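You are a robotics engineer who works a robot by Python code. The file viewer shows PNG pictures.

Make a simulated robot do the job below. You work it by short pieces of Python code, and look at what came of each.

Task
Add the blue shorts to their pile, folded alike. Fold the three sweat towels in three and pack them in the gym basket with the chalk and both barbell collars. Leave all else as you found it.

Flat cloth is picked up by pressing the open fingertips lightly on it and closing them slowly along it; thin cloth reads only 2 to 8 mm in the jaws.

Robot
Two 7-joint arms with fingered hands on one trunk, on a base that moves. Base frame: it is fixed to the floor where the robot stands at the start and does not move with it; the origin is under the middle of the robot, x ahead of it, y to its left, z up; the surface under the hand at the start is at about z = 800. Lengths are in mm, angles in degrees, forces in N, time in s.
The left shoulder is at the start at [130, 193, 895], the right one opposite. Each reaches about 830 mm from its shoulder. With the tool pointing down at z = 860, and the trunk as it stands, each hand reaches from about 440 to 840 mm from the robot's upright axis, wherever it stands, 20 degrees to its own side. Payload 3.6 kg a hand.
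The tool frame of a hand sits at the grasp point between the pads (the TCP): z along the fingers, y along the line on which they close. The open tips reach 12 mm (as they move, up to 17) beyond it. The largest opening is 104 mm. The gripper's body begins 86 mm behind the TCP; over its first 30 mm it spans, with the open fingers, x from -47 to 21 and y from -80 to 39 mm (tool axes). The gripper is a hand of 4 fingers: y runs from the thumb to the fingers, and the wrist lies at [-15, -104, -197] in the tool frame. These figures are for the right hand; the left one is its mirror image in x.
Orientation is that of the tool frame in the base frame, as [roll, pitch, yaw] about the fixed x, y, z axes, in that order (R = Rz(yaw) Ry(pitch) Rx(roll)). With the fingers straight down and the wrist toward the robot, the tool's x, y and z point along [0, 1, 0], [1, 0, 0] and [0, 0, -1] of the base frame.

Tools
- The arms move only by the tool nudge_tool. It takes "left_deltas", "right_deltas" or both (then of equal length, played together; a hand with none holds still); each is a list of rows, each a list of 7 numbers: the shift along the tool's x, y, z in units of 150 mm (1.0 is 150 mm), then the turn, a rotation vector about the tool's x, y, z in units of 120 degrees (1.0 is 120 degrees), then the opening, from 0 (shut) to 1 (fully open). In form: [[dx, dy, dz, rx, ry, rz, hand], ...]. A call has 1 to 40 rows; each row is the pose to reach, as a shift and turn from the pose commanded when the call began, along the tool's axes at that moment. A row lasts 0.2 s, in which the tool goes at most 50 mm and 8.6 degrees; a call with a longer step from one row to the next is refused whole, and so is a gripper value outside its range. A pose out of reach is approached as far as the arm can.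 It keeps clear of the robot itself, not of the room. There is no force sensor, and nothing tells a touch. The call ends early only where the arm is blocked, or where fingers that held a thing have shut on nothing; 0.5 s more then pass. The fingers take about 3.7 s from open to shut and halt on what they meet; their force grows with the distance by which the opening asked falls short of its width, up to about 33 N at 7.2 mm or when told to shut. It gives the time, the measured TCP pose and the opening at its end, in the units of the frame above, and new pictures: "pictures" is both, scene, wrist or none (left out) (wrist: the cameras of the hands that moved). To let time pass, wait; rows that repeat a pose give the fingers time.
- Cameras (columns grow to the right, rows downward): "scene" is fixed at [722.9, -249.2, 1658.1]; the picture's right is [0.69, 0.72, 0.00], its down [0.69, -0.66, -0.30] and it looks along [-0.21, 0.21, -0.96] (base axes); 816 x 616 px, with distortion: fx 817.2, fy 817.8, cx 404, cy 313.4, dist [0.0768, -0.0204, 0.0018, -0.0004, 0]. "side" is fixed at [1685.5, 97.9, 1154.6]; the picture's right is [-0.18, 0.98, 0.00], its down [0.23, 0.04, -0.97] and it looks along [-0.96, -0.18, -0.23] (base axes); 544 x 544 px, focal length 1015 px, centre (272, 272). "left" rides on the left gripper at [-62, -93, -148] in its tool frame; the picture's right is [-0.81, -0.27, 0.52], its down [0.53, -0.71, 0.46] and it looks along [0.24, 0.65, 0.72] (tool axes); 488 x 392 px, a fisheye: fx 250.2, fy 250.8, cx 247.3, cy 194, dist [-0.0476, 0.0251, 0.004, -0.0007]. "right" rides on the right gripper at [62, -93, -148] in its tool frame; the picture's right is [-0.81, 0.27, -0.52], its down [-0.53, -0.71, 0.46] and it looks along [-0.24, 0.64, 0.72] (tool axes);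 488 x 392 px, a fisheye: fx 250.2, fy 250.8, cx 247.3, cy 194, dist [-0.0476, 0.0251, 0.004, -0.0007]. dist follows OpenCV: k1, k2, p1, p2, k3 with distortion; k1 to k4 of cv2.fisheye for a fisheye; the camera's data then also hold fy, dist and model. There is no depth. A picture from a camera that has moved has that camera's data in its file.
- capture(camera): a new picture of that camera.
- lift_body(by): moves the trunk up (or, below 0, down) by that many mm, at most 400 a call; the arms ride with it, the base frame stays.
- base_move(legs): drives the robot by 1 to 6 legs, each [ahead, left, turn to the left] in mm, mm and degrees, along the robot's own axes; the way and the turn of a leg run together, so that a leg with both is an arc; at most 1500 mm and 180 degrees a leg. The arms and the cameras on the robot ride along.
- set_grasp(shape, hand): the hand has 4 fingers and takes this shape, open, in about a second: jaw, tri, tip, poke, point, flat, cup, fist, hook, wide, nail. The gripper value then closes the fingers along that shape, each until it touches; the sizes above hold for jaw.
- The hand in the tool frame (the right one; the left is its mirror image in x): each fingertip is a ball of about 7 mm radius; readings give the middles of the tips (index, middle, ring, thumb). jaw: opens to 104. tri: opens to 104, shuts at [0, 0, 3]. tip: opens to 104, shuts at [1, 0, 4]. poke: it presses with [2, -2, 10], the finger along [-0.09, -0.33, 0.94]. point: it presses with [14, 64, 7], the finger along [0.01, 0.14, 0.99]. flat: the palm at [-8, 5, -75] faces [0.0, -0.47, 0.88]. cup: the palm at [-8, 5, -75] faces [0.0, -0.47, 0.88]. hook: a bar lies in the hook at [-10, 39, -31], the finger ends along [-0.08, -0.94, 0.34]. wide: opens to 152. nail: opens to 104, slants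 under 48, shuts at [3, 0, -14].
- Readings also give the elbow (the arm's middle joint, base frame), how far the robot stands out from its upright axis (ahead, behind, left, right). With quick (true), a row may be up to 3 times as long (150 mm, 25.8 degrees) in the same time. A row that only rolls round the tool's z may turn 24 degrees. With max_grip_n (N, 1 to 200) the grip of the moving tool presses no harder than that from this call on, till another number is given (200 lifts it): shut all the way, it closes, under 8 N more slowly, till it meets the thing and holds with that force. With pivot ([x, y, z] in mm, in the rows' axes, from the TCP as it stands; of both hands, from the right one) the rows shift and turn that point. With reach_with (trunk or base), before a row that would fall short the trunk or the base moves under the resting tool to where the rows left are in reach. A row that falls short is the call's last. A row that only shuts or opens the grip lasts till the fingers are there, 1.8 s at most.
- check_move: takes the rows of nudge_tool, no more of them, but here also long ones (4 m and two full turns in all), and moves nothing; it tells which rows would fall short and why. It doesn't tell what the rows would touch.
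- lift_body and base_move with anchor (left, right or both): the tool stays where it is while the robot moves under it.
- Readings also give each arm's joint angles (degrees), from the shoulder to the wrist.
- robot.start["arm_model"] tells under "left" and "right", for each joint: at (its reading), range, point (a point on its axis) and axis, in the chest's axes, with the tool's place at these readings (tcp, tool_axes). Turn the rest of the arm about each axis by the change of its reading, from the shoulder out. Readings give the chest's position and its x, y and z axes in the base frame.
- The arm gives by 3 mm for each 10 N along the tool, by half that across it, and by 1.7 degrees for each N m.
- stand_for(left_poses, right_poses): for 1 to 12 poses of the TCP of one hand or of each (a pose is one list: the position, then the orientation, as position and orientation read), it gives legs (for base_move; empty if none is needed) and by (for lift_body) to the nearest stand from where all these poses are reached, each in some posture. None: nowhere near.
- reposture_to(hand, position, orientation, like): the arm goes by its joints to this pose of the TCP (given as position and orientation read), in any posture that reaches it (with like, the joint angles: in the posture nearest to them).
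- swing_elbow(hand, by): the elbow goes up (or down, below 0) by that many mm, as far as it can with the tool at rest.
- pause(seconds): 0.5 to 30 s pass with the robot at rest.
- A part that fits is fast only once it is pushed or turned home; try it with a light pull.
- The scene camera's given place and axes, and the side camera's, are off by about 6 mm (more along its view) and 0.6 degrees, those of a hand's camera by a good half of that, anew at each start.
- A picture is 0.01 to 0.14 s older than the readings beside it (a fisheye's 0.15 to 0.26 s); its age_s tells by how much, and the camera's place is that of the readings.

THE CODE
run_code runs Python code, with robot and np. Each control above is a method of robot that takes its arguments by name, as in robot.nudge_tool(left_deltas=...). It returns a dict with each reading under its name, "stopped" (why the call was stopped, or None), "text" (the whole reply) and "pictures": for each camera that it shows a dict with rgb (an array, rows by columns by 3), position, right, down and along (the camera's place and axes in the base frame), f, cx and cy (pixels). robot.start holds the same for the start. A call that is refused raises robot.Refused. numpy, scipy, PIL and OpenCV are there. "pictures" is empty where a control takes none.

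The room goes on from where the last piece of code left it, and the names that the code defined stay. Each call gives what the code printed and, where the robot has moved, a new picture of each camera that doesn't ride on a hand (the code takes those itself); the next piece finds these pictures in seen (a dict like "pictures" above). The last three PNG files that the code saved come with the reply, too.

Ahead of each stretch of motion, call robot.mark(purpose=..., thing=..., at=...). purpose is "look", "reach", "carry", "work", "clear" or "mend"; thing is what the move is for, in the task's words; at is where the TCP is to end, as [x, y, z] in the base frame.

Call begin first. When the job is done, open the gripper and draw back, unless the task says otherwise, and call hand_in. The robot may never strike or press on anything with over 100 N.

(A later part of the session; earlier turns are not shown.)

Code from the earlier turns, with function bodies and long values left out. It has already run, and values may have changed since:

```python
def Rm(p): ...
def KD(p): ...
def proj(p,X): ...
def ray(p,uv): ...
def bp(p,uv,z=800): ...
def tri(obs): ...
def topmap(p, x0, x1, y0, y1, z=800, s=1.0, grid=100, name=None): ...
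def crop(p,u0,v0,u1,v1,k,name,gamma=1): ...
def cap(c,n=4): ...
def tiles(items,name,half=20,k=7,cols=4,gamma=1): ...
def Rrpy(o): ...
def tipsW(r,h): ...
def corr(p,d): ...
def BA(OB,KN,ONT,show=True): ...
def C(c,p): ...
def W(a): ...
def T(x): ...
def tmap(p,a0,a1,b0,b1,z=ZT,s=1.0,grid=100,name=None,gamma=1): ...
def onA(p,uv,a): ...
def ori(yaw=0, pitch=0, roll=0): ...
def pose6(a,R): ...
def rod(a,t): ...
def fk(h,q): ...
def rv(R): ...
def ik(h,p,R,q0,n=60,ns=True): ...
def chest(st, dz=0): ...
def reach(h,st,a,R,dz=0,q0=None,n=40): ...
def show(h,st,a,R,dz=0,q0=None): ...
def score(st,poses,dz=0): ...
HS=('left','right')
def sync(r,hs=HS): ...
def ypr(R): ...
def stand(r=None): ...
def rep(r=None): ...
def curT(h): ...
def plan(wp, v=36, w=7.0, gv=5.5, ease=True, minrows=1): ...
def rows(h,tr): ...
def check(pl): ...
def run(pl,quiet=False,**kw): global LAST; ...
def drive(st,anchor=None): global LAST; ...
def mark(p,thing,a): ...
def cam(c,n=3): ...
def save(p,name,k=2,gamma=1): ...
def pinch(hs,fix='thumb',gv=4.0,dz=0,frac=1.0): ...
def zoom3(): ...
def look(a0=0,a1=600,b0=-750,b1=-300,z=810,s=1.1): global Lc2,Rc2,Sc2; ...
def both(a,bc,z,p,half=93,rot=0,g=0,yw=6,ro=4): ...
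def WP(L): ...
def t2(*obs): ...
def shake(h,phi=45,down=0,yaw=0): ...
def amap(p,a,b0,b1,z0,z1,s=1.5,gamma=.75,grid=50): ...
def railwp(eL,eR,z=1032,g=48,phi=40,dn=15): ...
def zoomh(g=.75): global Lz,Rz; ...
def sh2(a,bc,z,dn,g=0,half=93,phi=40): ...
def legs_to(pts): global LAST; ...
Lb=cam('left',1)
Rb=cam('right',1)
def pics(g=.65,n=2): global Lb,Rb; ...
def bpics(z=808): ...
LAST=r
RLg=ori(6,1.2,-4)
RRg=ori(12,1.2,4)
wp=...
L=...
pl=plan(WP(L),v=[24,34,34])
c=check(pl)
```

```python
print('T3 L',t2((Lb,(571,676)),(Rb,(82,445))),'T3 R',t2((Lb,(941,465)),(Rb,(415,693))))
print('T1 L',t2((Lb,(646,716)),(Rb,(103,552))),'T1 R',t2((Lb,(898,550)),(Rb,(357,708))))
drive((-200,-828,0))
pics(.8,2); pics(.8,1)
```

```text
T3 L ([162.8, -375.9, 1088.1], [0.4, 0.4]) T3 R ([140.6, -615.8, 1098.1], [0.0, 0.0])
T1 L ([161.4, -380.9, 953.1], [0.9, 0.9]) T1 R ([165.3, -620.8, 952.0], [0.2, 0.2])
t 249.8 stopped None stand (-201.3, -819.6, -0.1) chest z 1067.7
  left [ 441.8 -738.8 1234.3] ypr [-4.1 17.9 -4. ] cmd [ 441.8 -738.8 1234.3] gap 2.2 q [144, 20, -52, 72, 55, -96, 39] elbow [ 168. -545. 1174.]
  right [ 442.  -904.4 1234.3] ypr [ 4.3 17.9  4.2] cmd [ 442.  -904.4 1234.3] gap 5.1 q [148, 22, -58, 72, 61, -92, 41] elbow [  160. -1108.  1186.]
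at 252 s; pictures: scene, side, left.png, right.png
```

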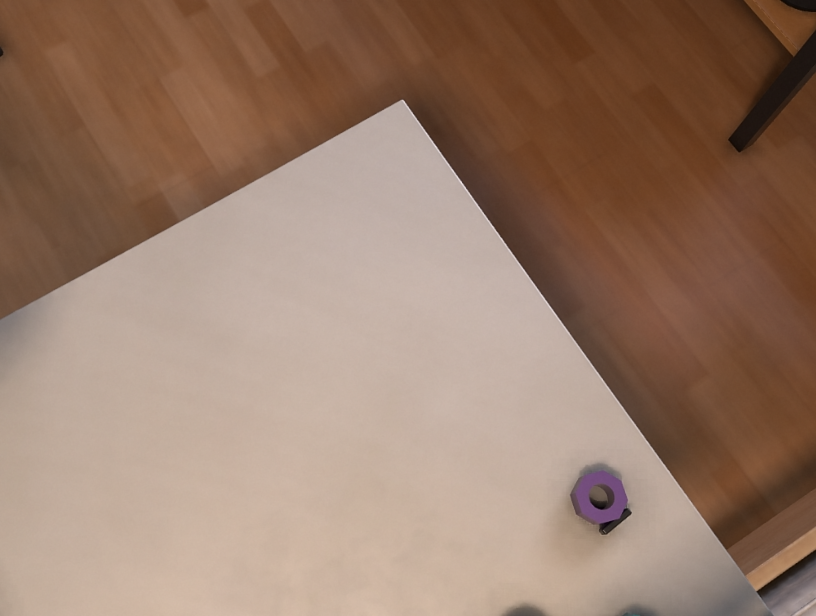

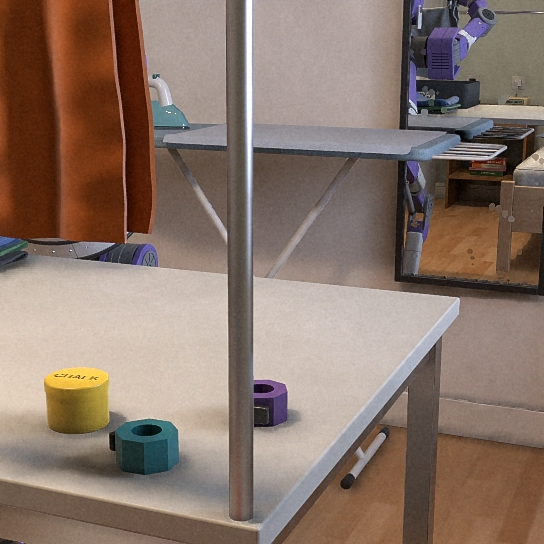

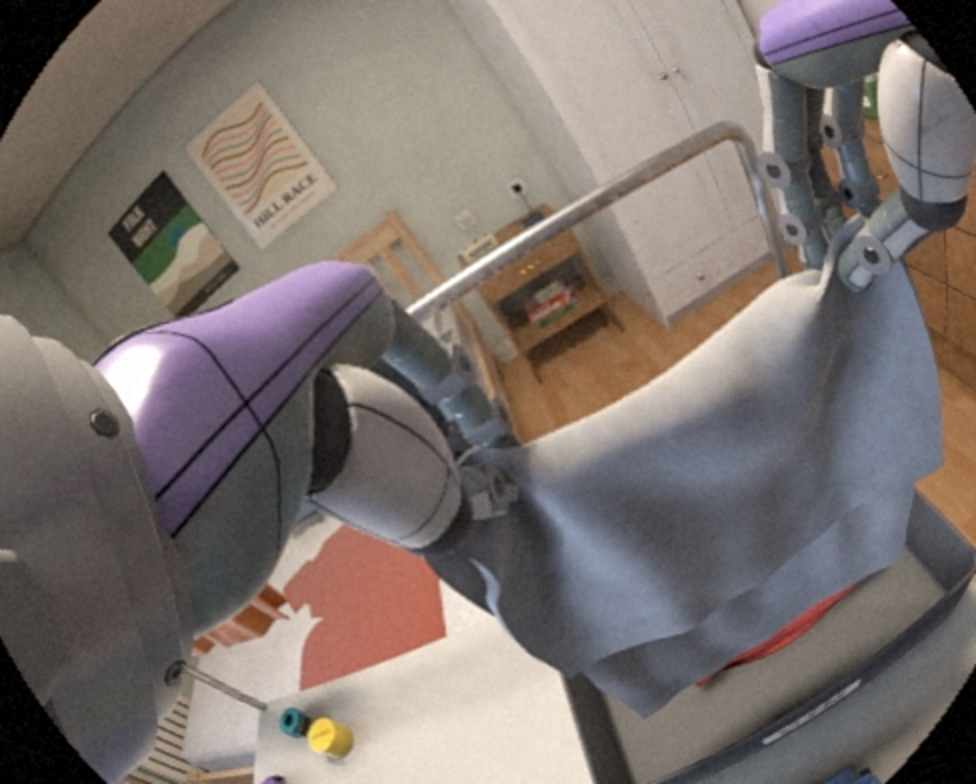

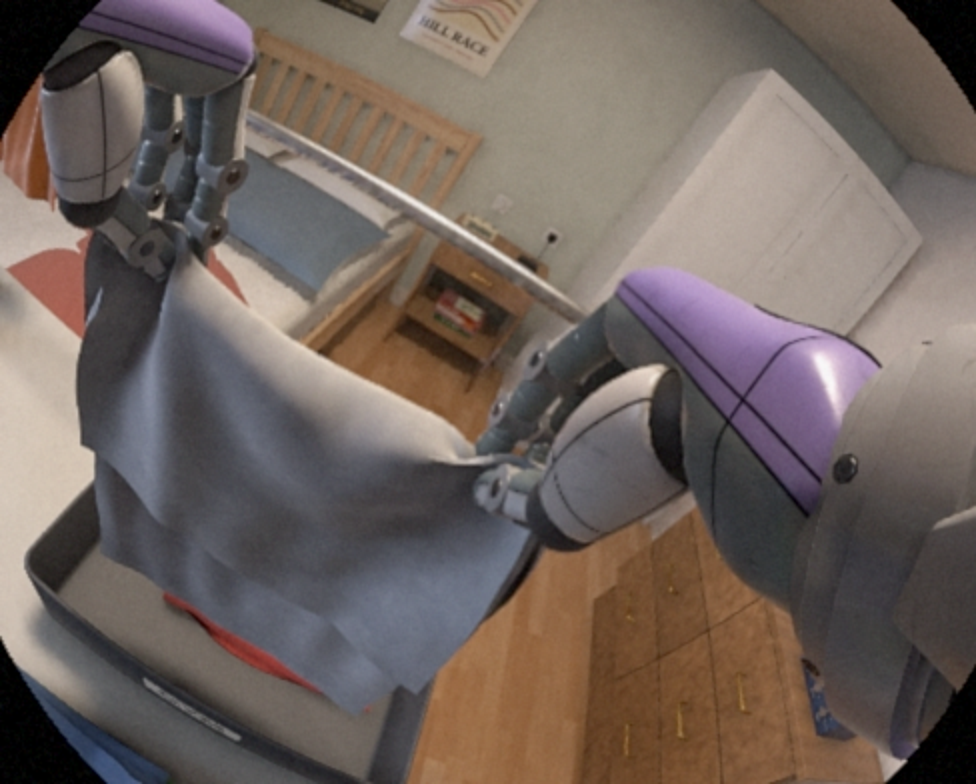

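```python
bc=-856; hf=85
mark('work','grey-blue sweat towel',[487,bc-hf,840])
def B(a,z,p,g=0,d=0,h=0): return both(a,bc+d,z,p,half=hf+h,yw=4,g=g)
L=[B(468,1175,18),B(488,1117,19),B(518,1092,20),B(578,1031,23),B(641,969,26)]
pl=plan(WP(L),v=[28,22,16,20,20]); c=check(pl)
if 'every row' in c['text']:
    run(pl); bpics(818)
```

```text
rows 19 every row is in reach
left fingertips at the last pose, as now bent (base frame): [[827.0, -792.0, 970.0], [830.0, -773.0, 969.0], [828.0, -755.0, 969.0], [817.0, -781.0, 969.0]]
right fingertips at the last pose, as now bent (base frame): [[794.0, -941.0, 971.0], [793.0, -960.0, 970.0], [782.0, -975.0, 970.0], [778.0, -945.0, 966.0]]
t 255.9 stopped None stand (-201.2, -819.8, -0.1) chest z 1067.3
  left [ 640.7 -771.4  968.6] ypr [-4. 26. -4.] cmd [ 641. -771.  969.] gap 2.2 q [120, 6, -60, 40, 35, -47, 36] elbow [ 204. -619. 1042.]
  right [ 641.1 -941.2  969.4] ypr [ 4.2 25.9  3.9] cmd [ 641. -941.  969.] gap 5.0 q [120, 17, -64, 46, 44, -45, 32] elbow [  198. -1077.  1042.]
at 256 s; pictures: scene, side, left.png, right.png, a.png
```

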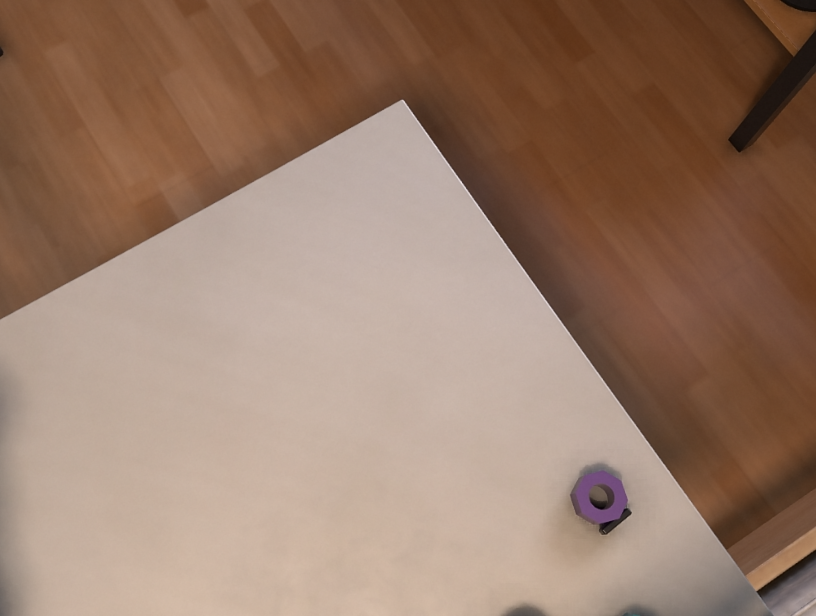

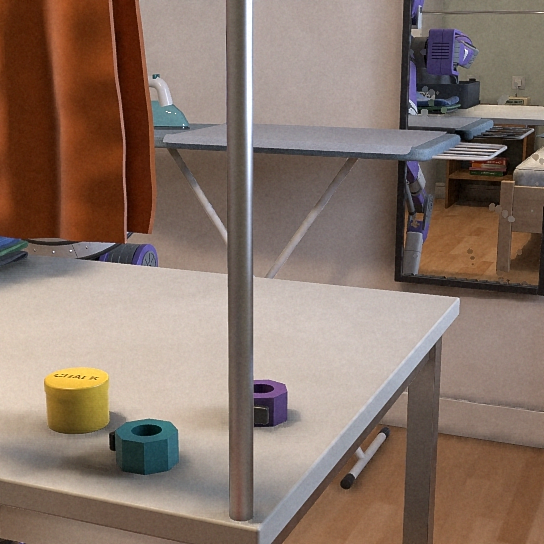

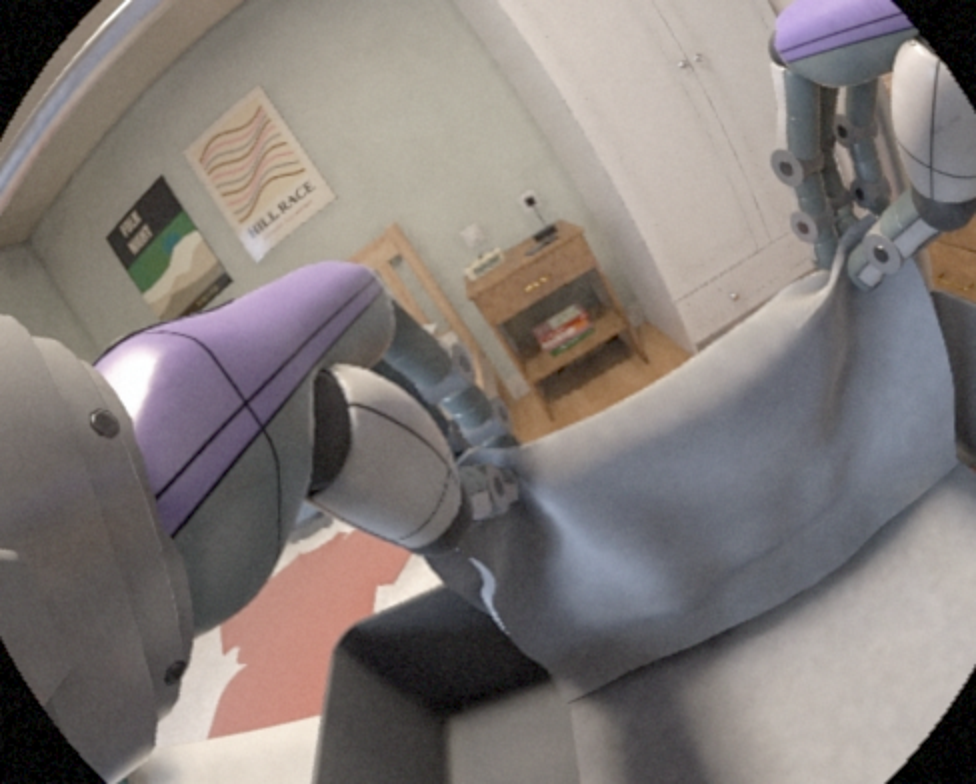

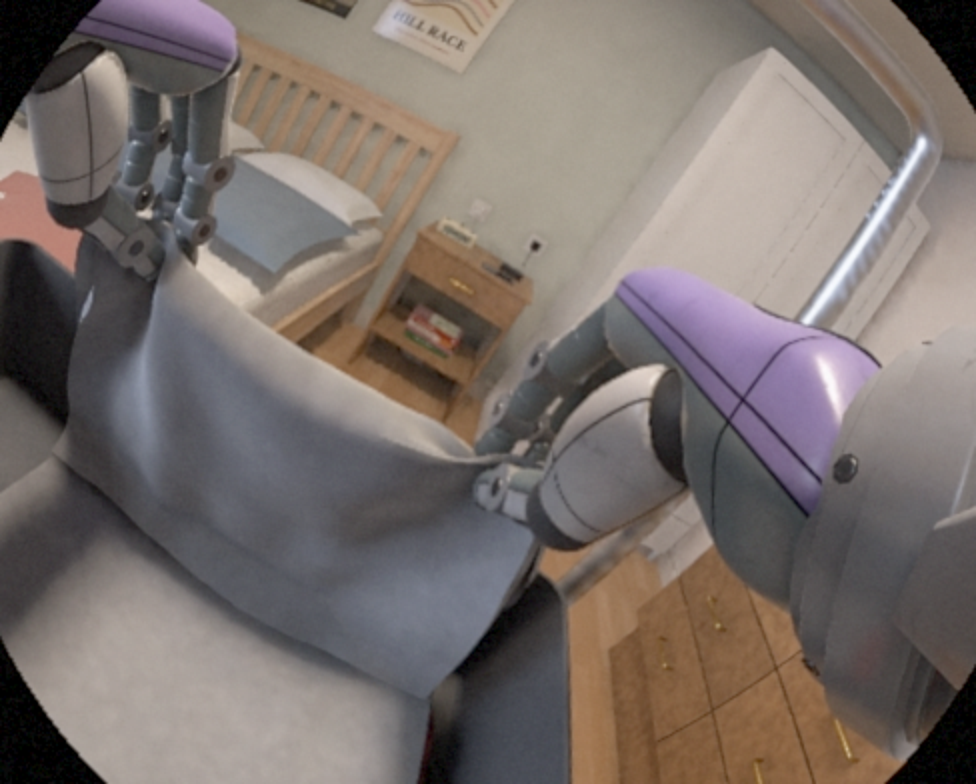

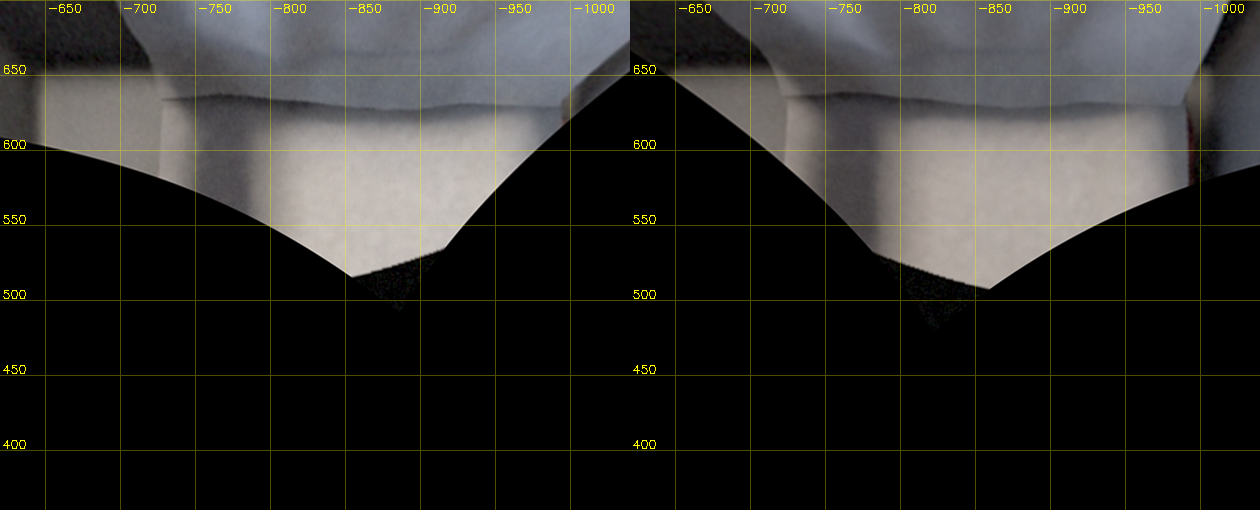

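```python
L=[B(616,950,24),B(562,900,16),B(518,872,8)]
run(plan(WP(L),v=16)); bpics(820)
```

```text
t 259.0 stopped None stand (-201.2, -819.8, -0.1) chest z 1068.4
  left [ 517.6 -770.6  871.9] ypr [-3.9  8.  -3.9] cmd [ 518. -771.  872.] gap 2.2 q [108, 21, -63, 76, 40, -71, 47] elbow [ 183. -542.  984.]
  right [ 518.2 -941.3  872.4] ypr [4. 8. 4.] cmd [ 518. -941.  872.] gap 4.6 q [111, 32, -68, 79, 48, -65, 45] elbow [  165. -1154.  1001.]
at 259 s; pictures: scene, side, left.png, right.png, a.png
```

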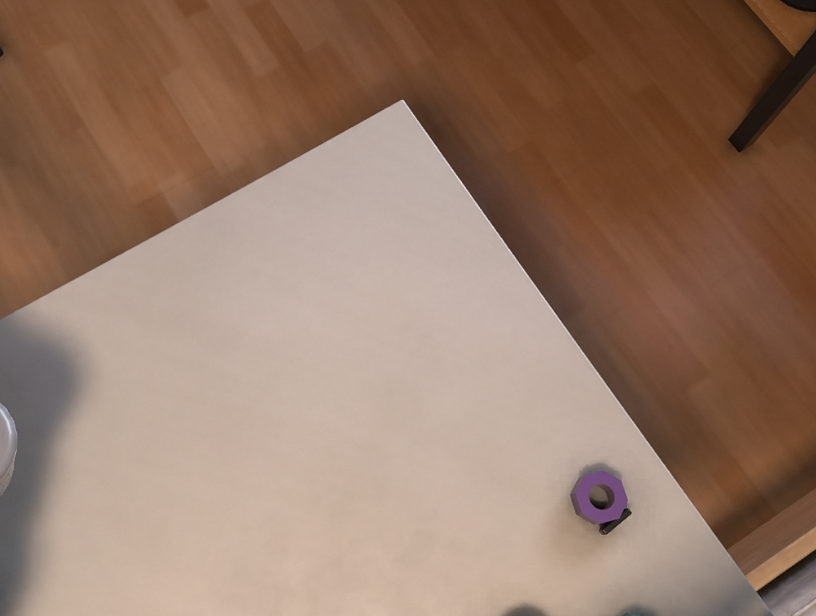

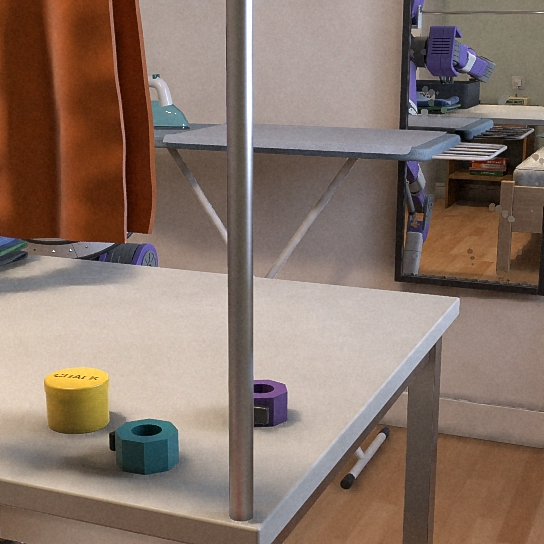

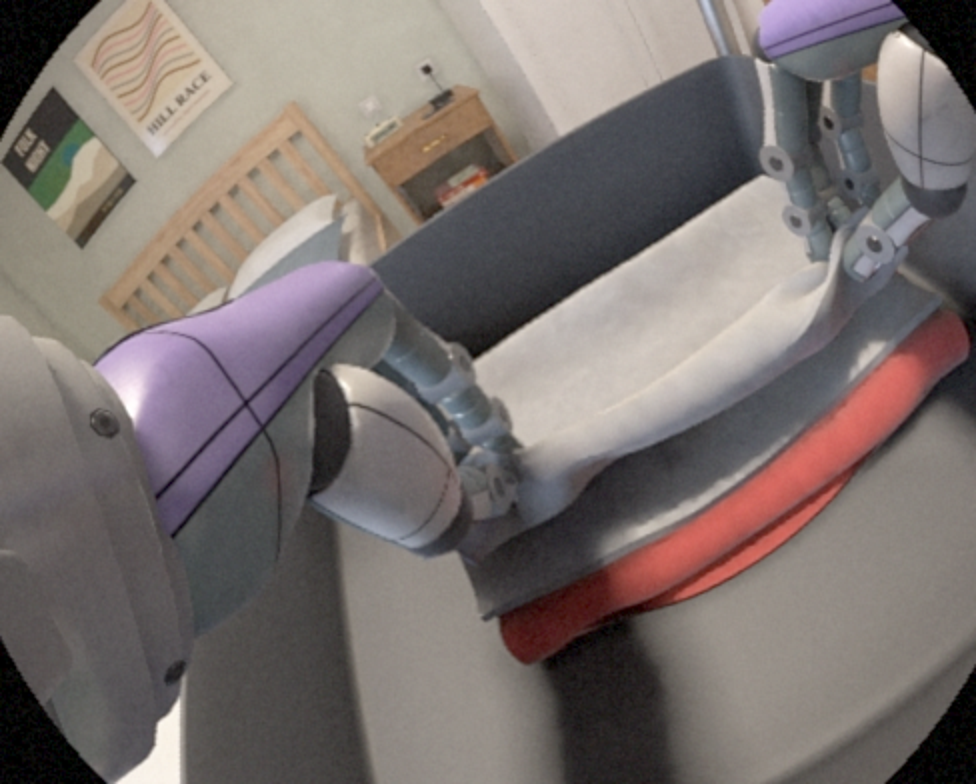

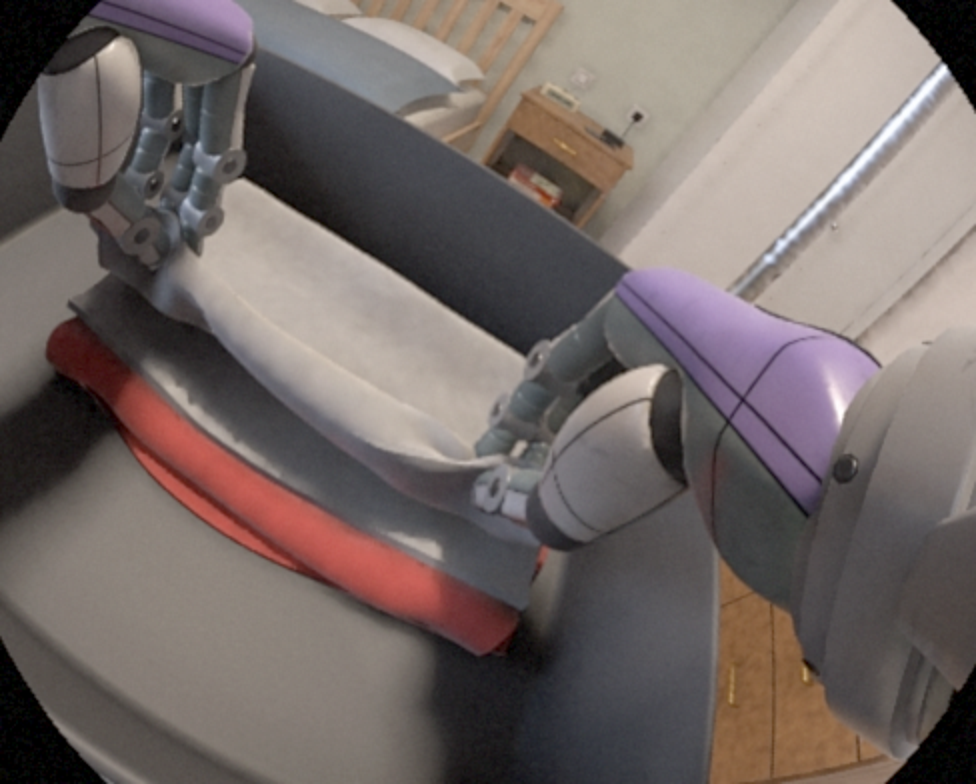

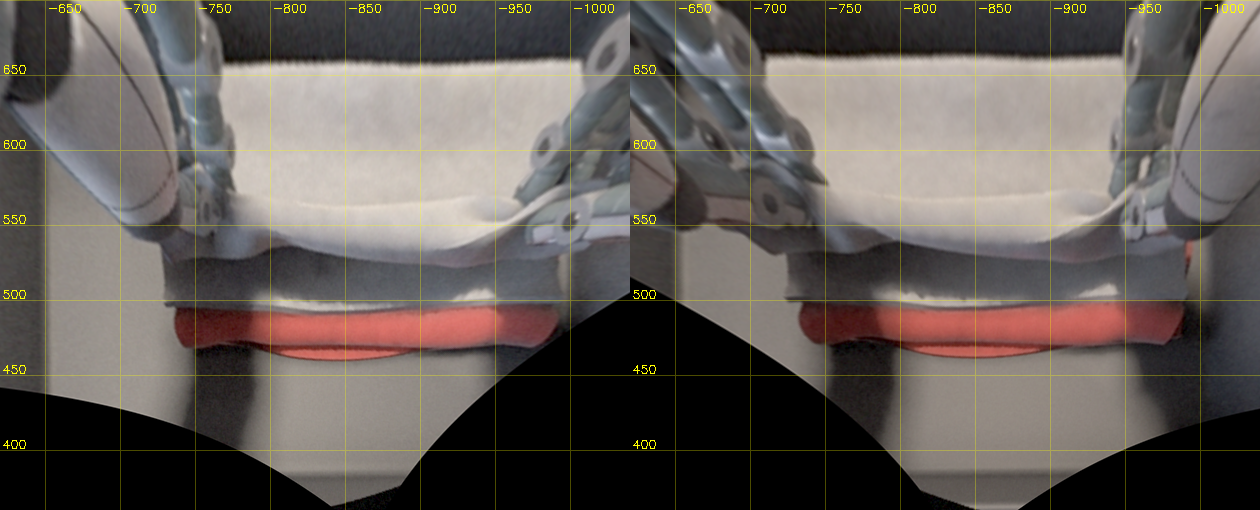

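```python
rep()
bpics(826)
```

```text
t 259.0 stopped None stand (-201.2, -819.8, -0.1) chest z 1068.4
  left [ 517.6 -770.6  871.9] ypr [-3.9  8.  -3.9] cmd [ 518. -771.  872.] gap 2.2 q [108, 21, -63, 76, 40, -71, 47] elbow [ 183. -542.  984.]
  right [ 518.2 -941.3  872.4] ypr [4. 8. 4.] cmd [ 518. -941.  872.] gap 4.6 q [111, 32, -68, 79, 48, -65, 45] elbow [  165. -1154.  1001.]
at 259 s; pictures: left.png, right.png, a.png
```

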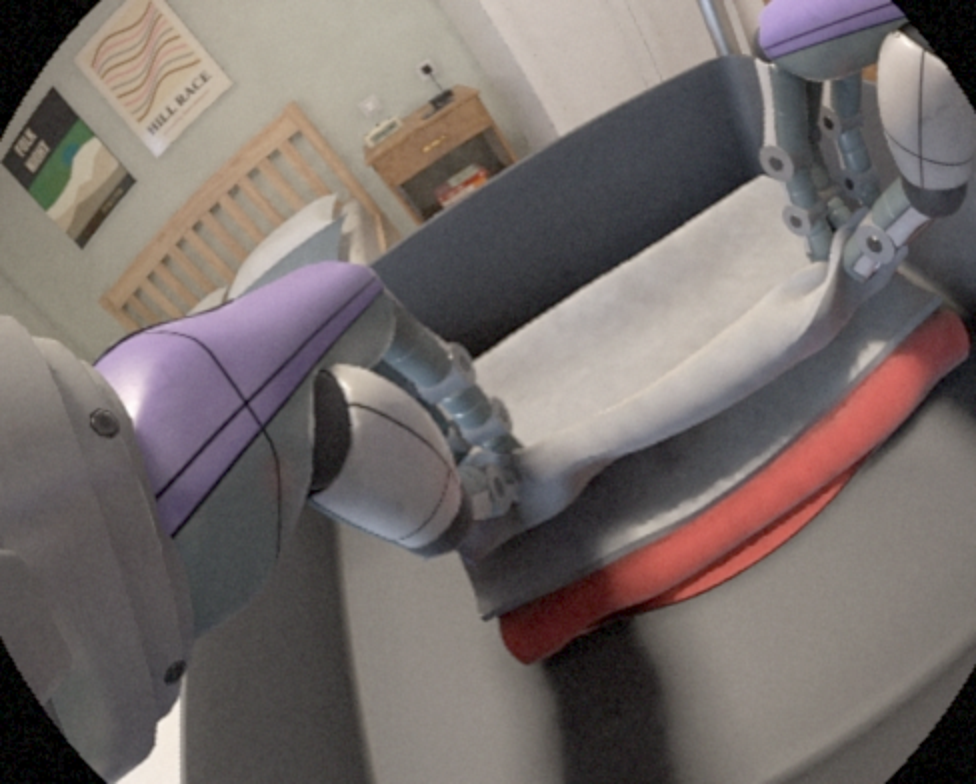

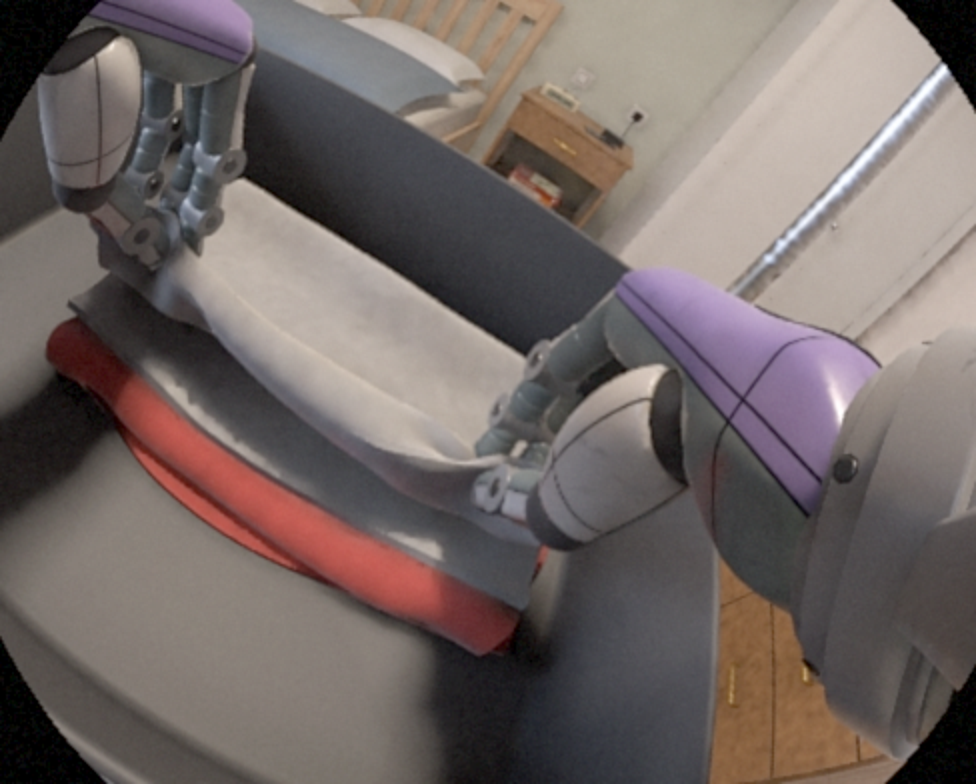

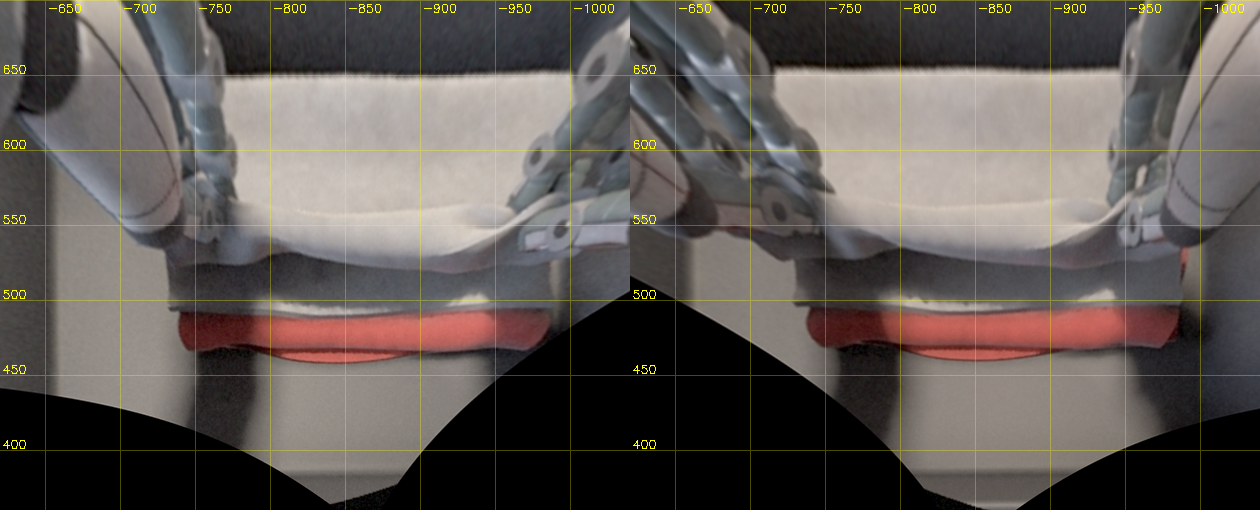

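```python
mark('work','grey-blue sweat towel',[494,bc-hf,844])
run(plan(WP([B(503,855,7),B(494,844,6)]),v=16))
bpics(830)
```

```text
t 260.3 stopped None stand (-201.2, -819.8, -0.1) chest z 1067.7
  left [ 493.8 -770.9  844.8] ypr [-3.9  6.1 -4.1] cmd [ 494. -771.  844.] gap 2.2 q [106, 23, -65, 82, 40, -72, 51] elbow [ 175. -529.  971.]
  right [ 494.3 -941.1  845.6] ypr [3.7 6.3 4.1] cmd [ 494. -941.  844.] gap 4.6 q [108, 34, -68, 85, 47, -66, 48] elbow [  155. -1166.   986.]
at 260 s; pictures: scene, side, left.png, right.png, a.png
```

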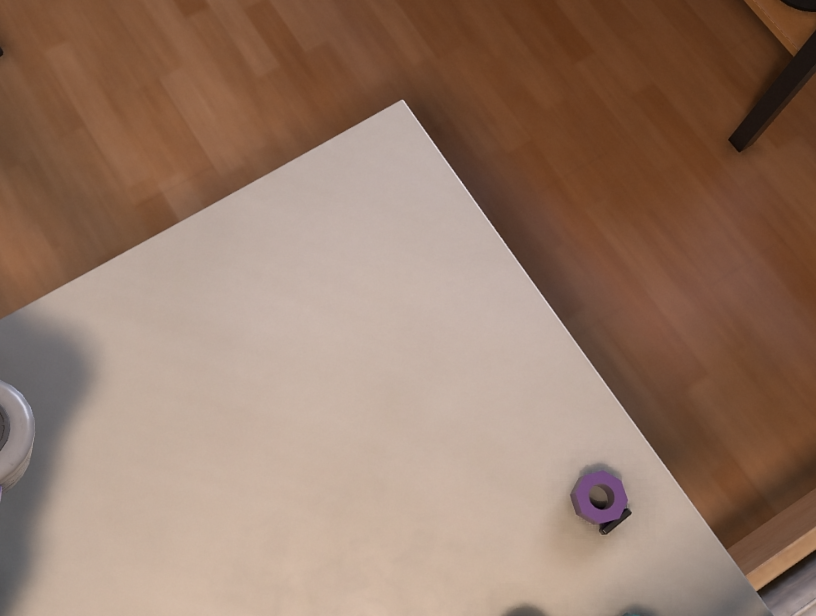

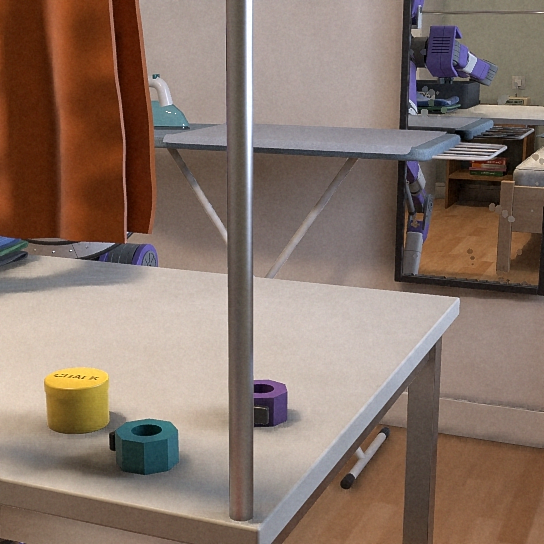

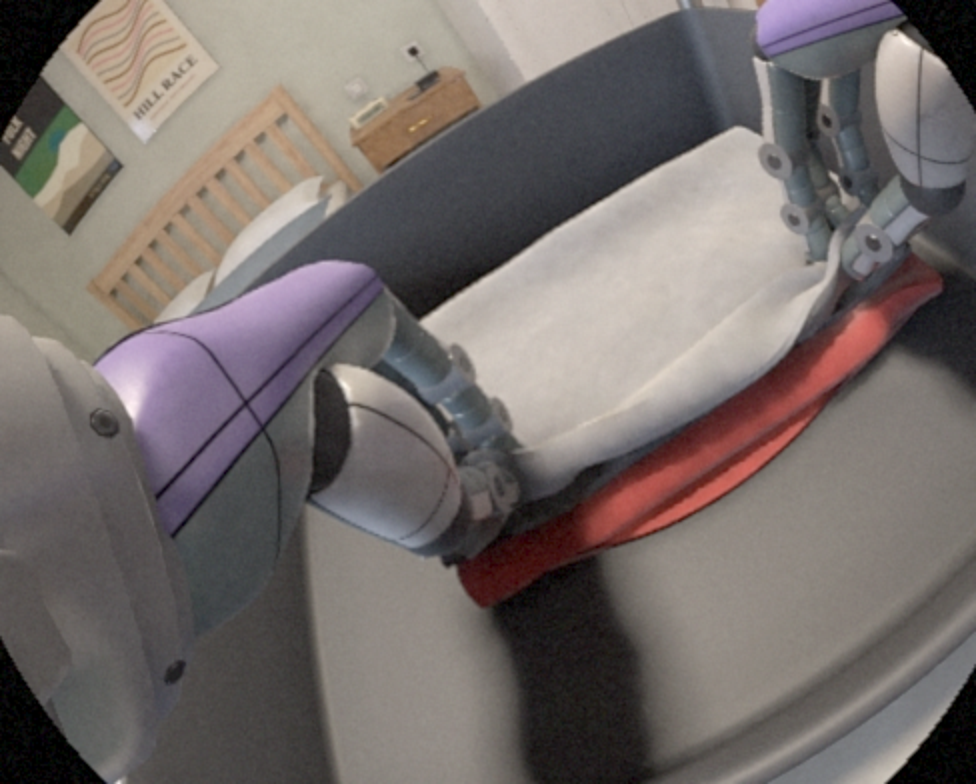

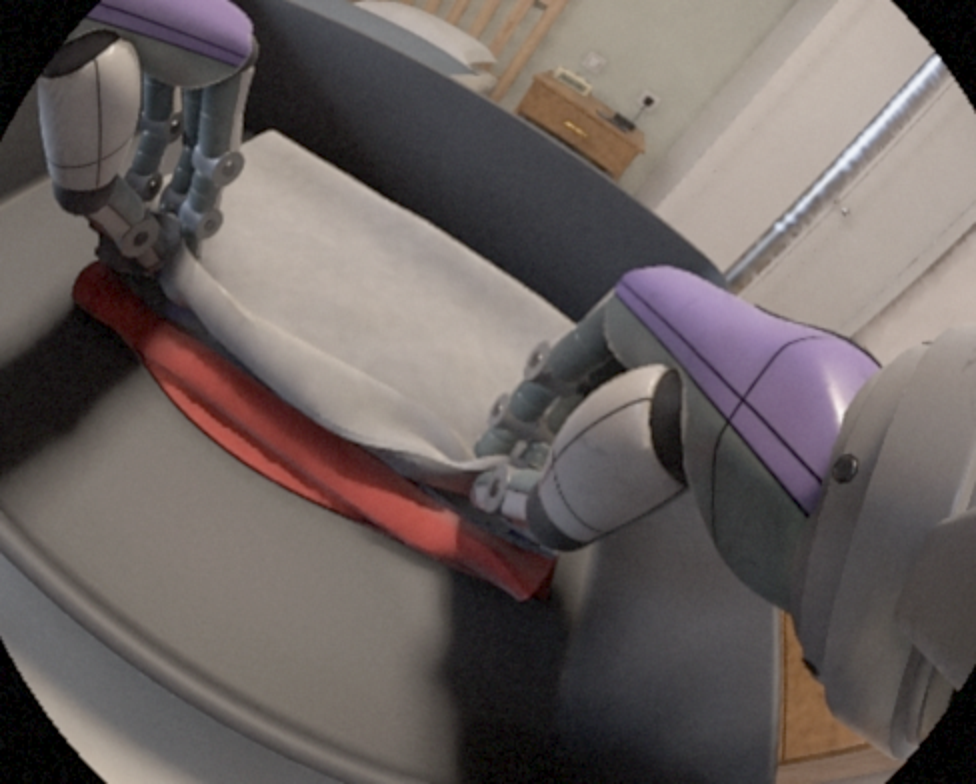

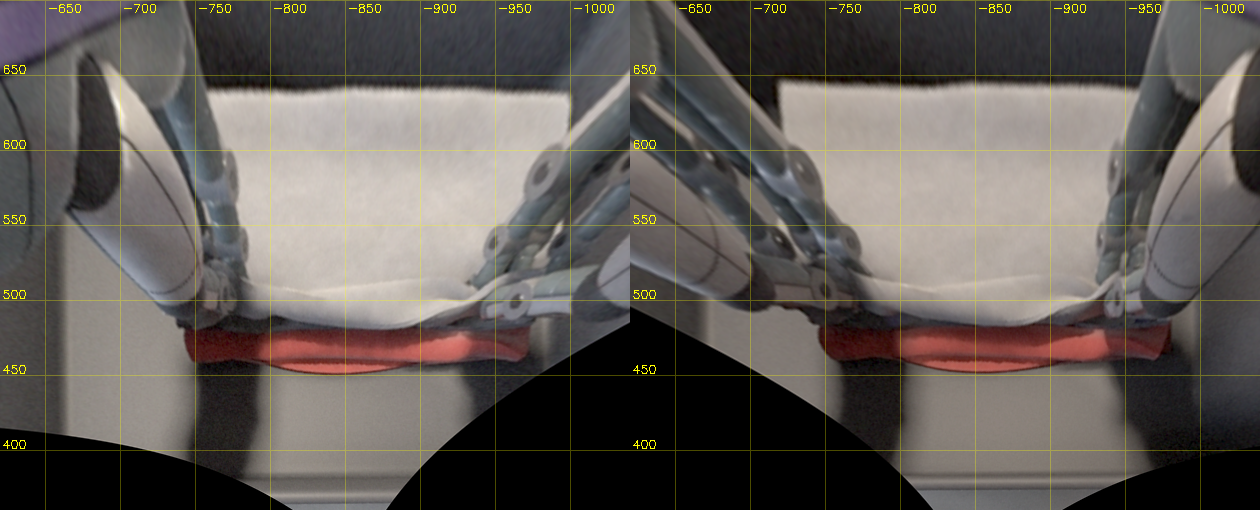

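```python
mark('clear','grey-blue sweat towel',[470,bc-hf,1010])
run(plan(WP([B(493,847,6,26),B(492,868,6,44),B(490,930,7,46),B(470,1010,10,48)]),v=[12,12,26,36],gv=6))
bpics(832)
```

```text
t 264.1 stopped None stand (-201.2, -819.8, -0.1) chest z 1067.2
  left [ 469.8 -770.5 1010.7] ypr [-4.2  9.9 -3.9] cmd [ 470. -771. 1010.] gap 46.2 q [121, 23, -59, 87, 48, -87, 50] elbow [ 187. -526. 1048.]
  right [ 469.5 -941.4 1010.8] ypr [ 4.  10.   3.8] cmd [ 470. -941. 1010.] gap 46.7 q [123, 35, -62, 91, 55, -82, 47] elbow [  162. -1172.  1058.]
at 264 s; pictures: scene, side, left.png, right.png, a.png
```

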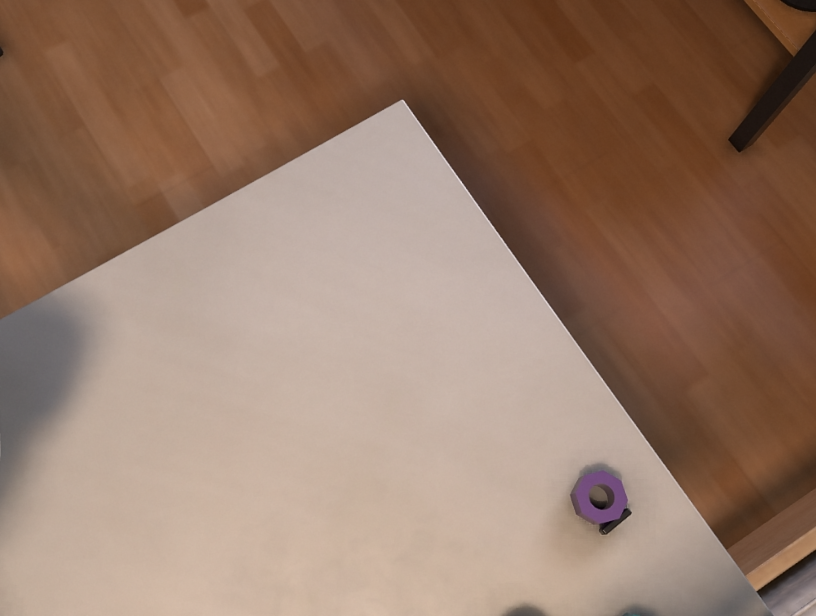

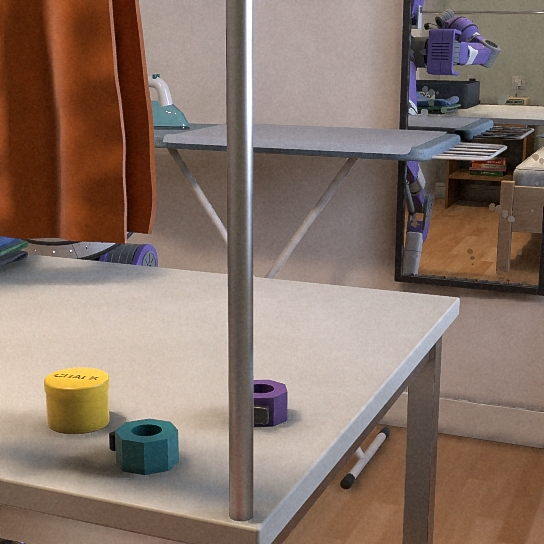

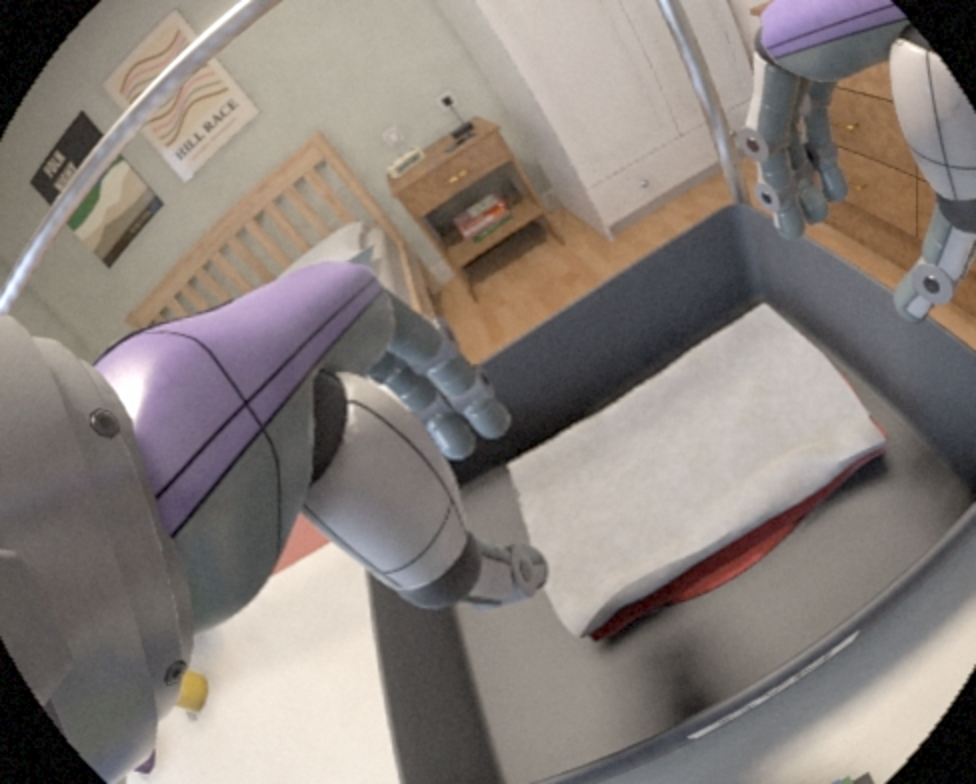

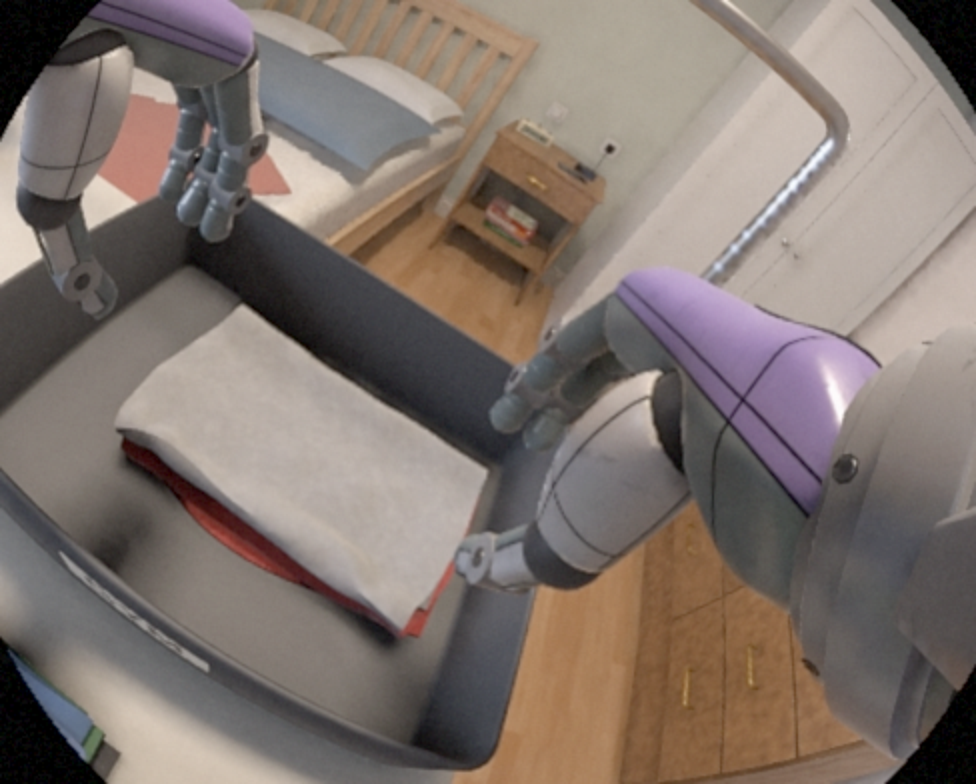

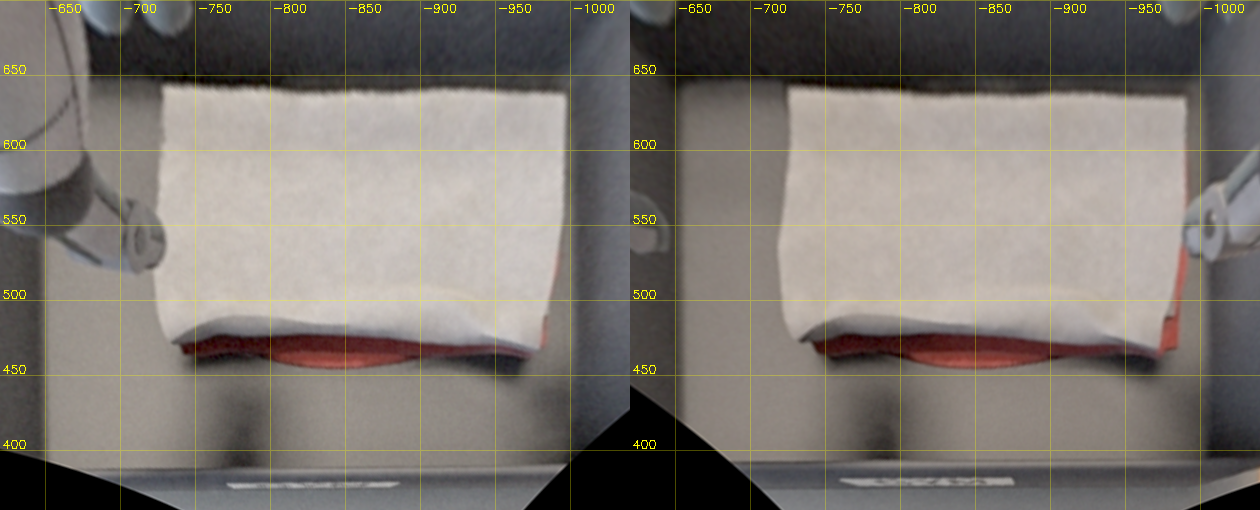

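```python
print(LAST['text'][:1500])
for h,b in(('left',-100),('right',-313)):
    show(h,(-205,-235,0),[667,b,1030],shake(h,40,15))
    show(h,(-205,-235,0),[500,b,1385],shake(h,40,15))
S=cam('side',2); save(S,'a.png',gamma=.8)
print(T(S['position']))
```

```text
t: 264.1
left_position: [649.3, -745.0, 1010.7]
left_orientation: [170.1, 3.9, 73.9]
left_finger_gap: 46.2
left_shape: jaw
left_fingertips: [[-6.0, 31.2, 4.4], [11.7, 30.6, 4.0], [28.1, 30.3, -0.6], [0.4, -31.5, 3.0]]
left_joint angles: [120.6, 23.4, -58.7, 87.1, 47.9, -87.1, 49.7]
left_elbow: [423.0, -448.0, 1048.0]
right_position: [613.8, -912.2, 1010.8]
right_orientation: [170.0, -3.8, 82.1]
right_finger_gap: 46.7
right_shape: jaw
right_fingertips: [[5.5, 31.3, 4.6], [-10.6, 31.2, 3.4], [-27.7, 30.9, -0.8], [0.1, -30.9, 2.6]]
right_joint angles: [122.7, 35.2, -62.3, 90.7, 55.4, -81.7, 46.7]
right_elbow: [265.0, -1074.0, 1058.0]
left joints allow a turn about the tool's z of: [90.0, -90.0]
right joints allow a turn about the tool's z of: [100.0, -90.0]
trunk travel left (down, up): [-285.0, 251.0]
robot x, y, heading: [-17.4, -654.9, -12.0]
stands out: [730.0, 290.0, 370.0, 430.0]
chest position: [56.5, -671.2, 1067.2]
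chest axes: [[0.8015, -0.168, -0.5739], [0.2051, 0.9787, 0.0], [0.5617, -0.1177, 0.8189]]
left (-205, -235, 0) [667, -100, 1030] err 0 q [107  14 -35  52  18 -41 113] margin 37 j2 elbow [186.  15. 980.]
left (-205, -235, 0) [500, -100, 1385] err 0 q [144  16 -33  61  32 -84 109] margin 26 j1 elbow [ 168.   27. 1175.]
right (-205, -235, 0) [667, -313, 1030] err 0 q [106   5 -29  50   7 -43 114] margin 28 j2 elbow [ 191. -439.  976.]
right (-205, -235, 0) [500, -313, 1385] err 0 q [144   7 -30  60  24 -86 111] margin 26 j1 elbow [ 174. -453. 1176.]
[1310.7  267.5 1150.1]
at 264 s; pictures: a.png
```

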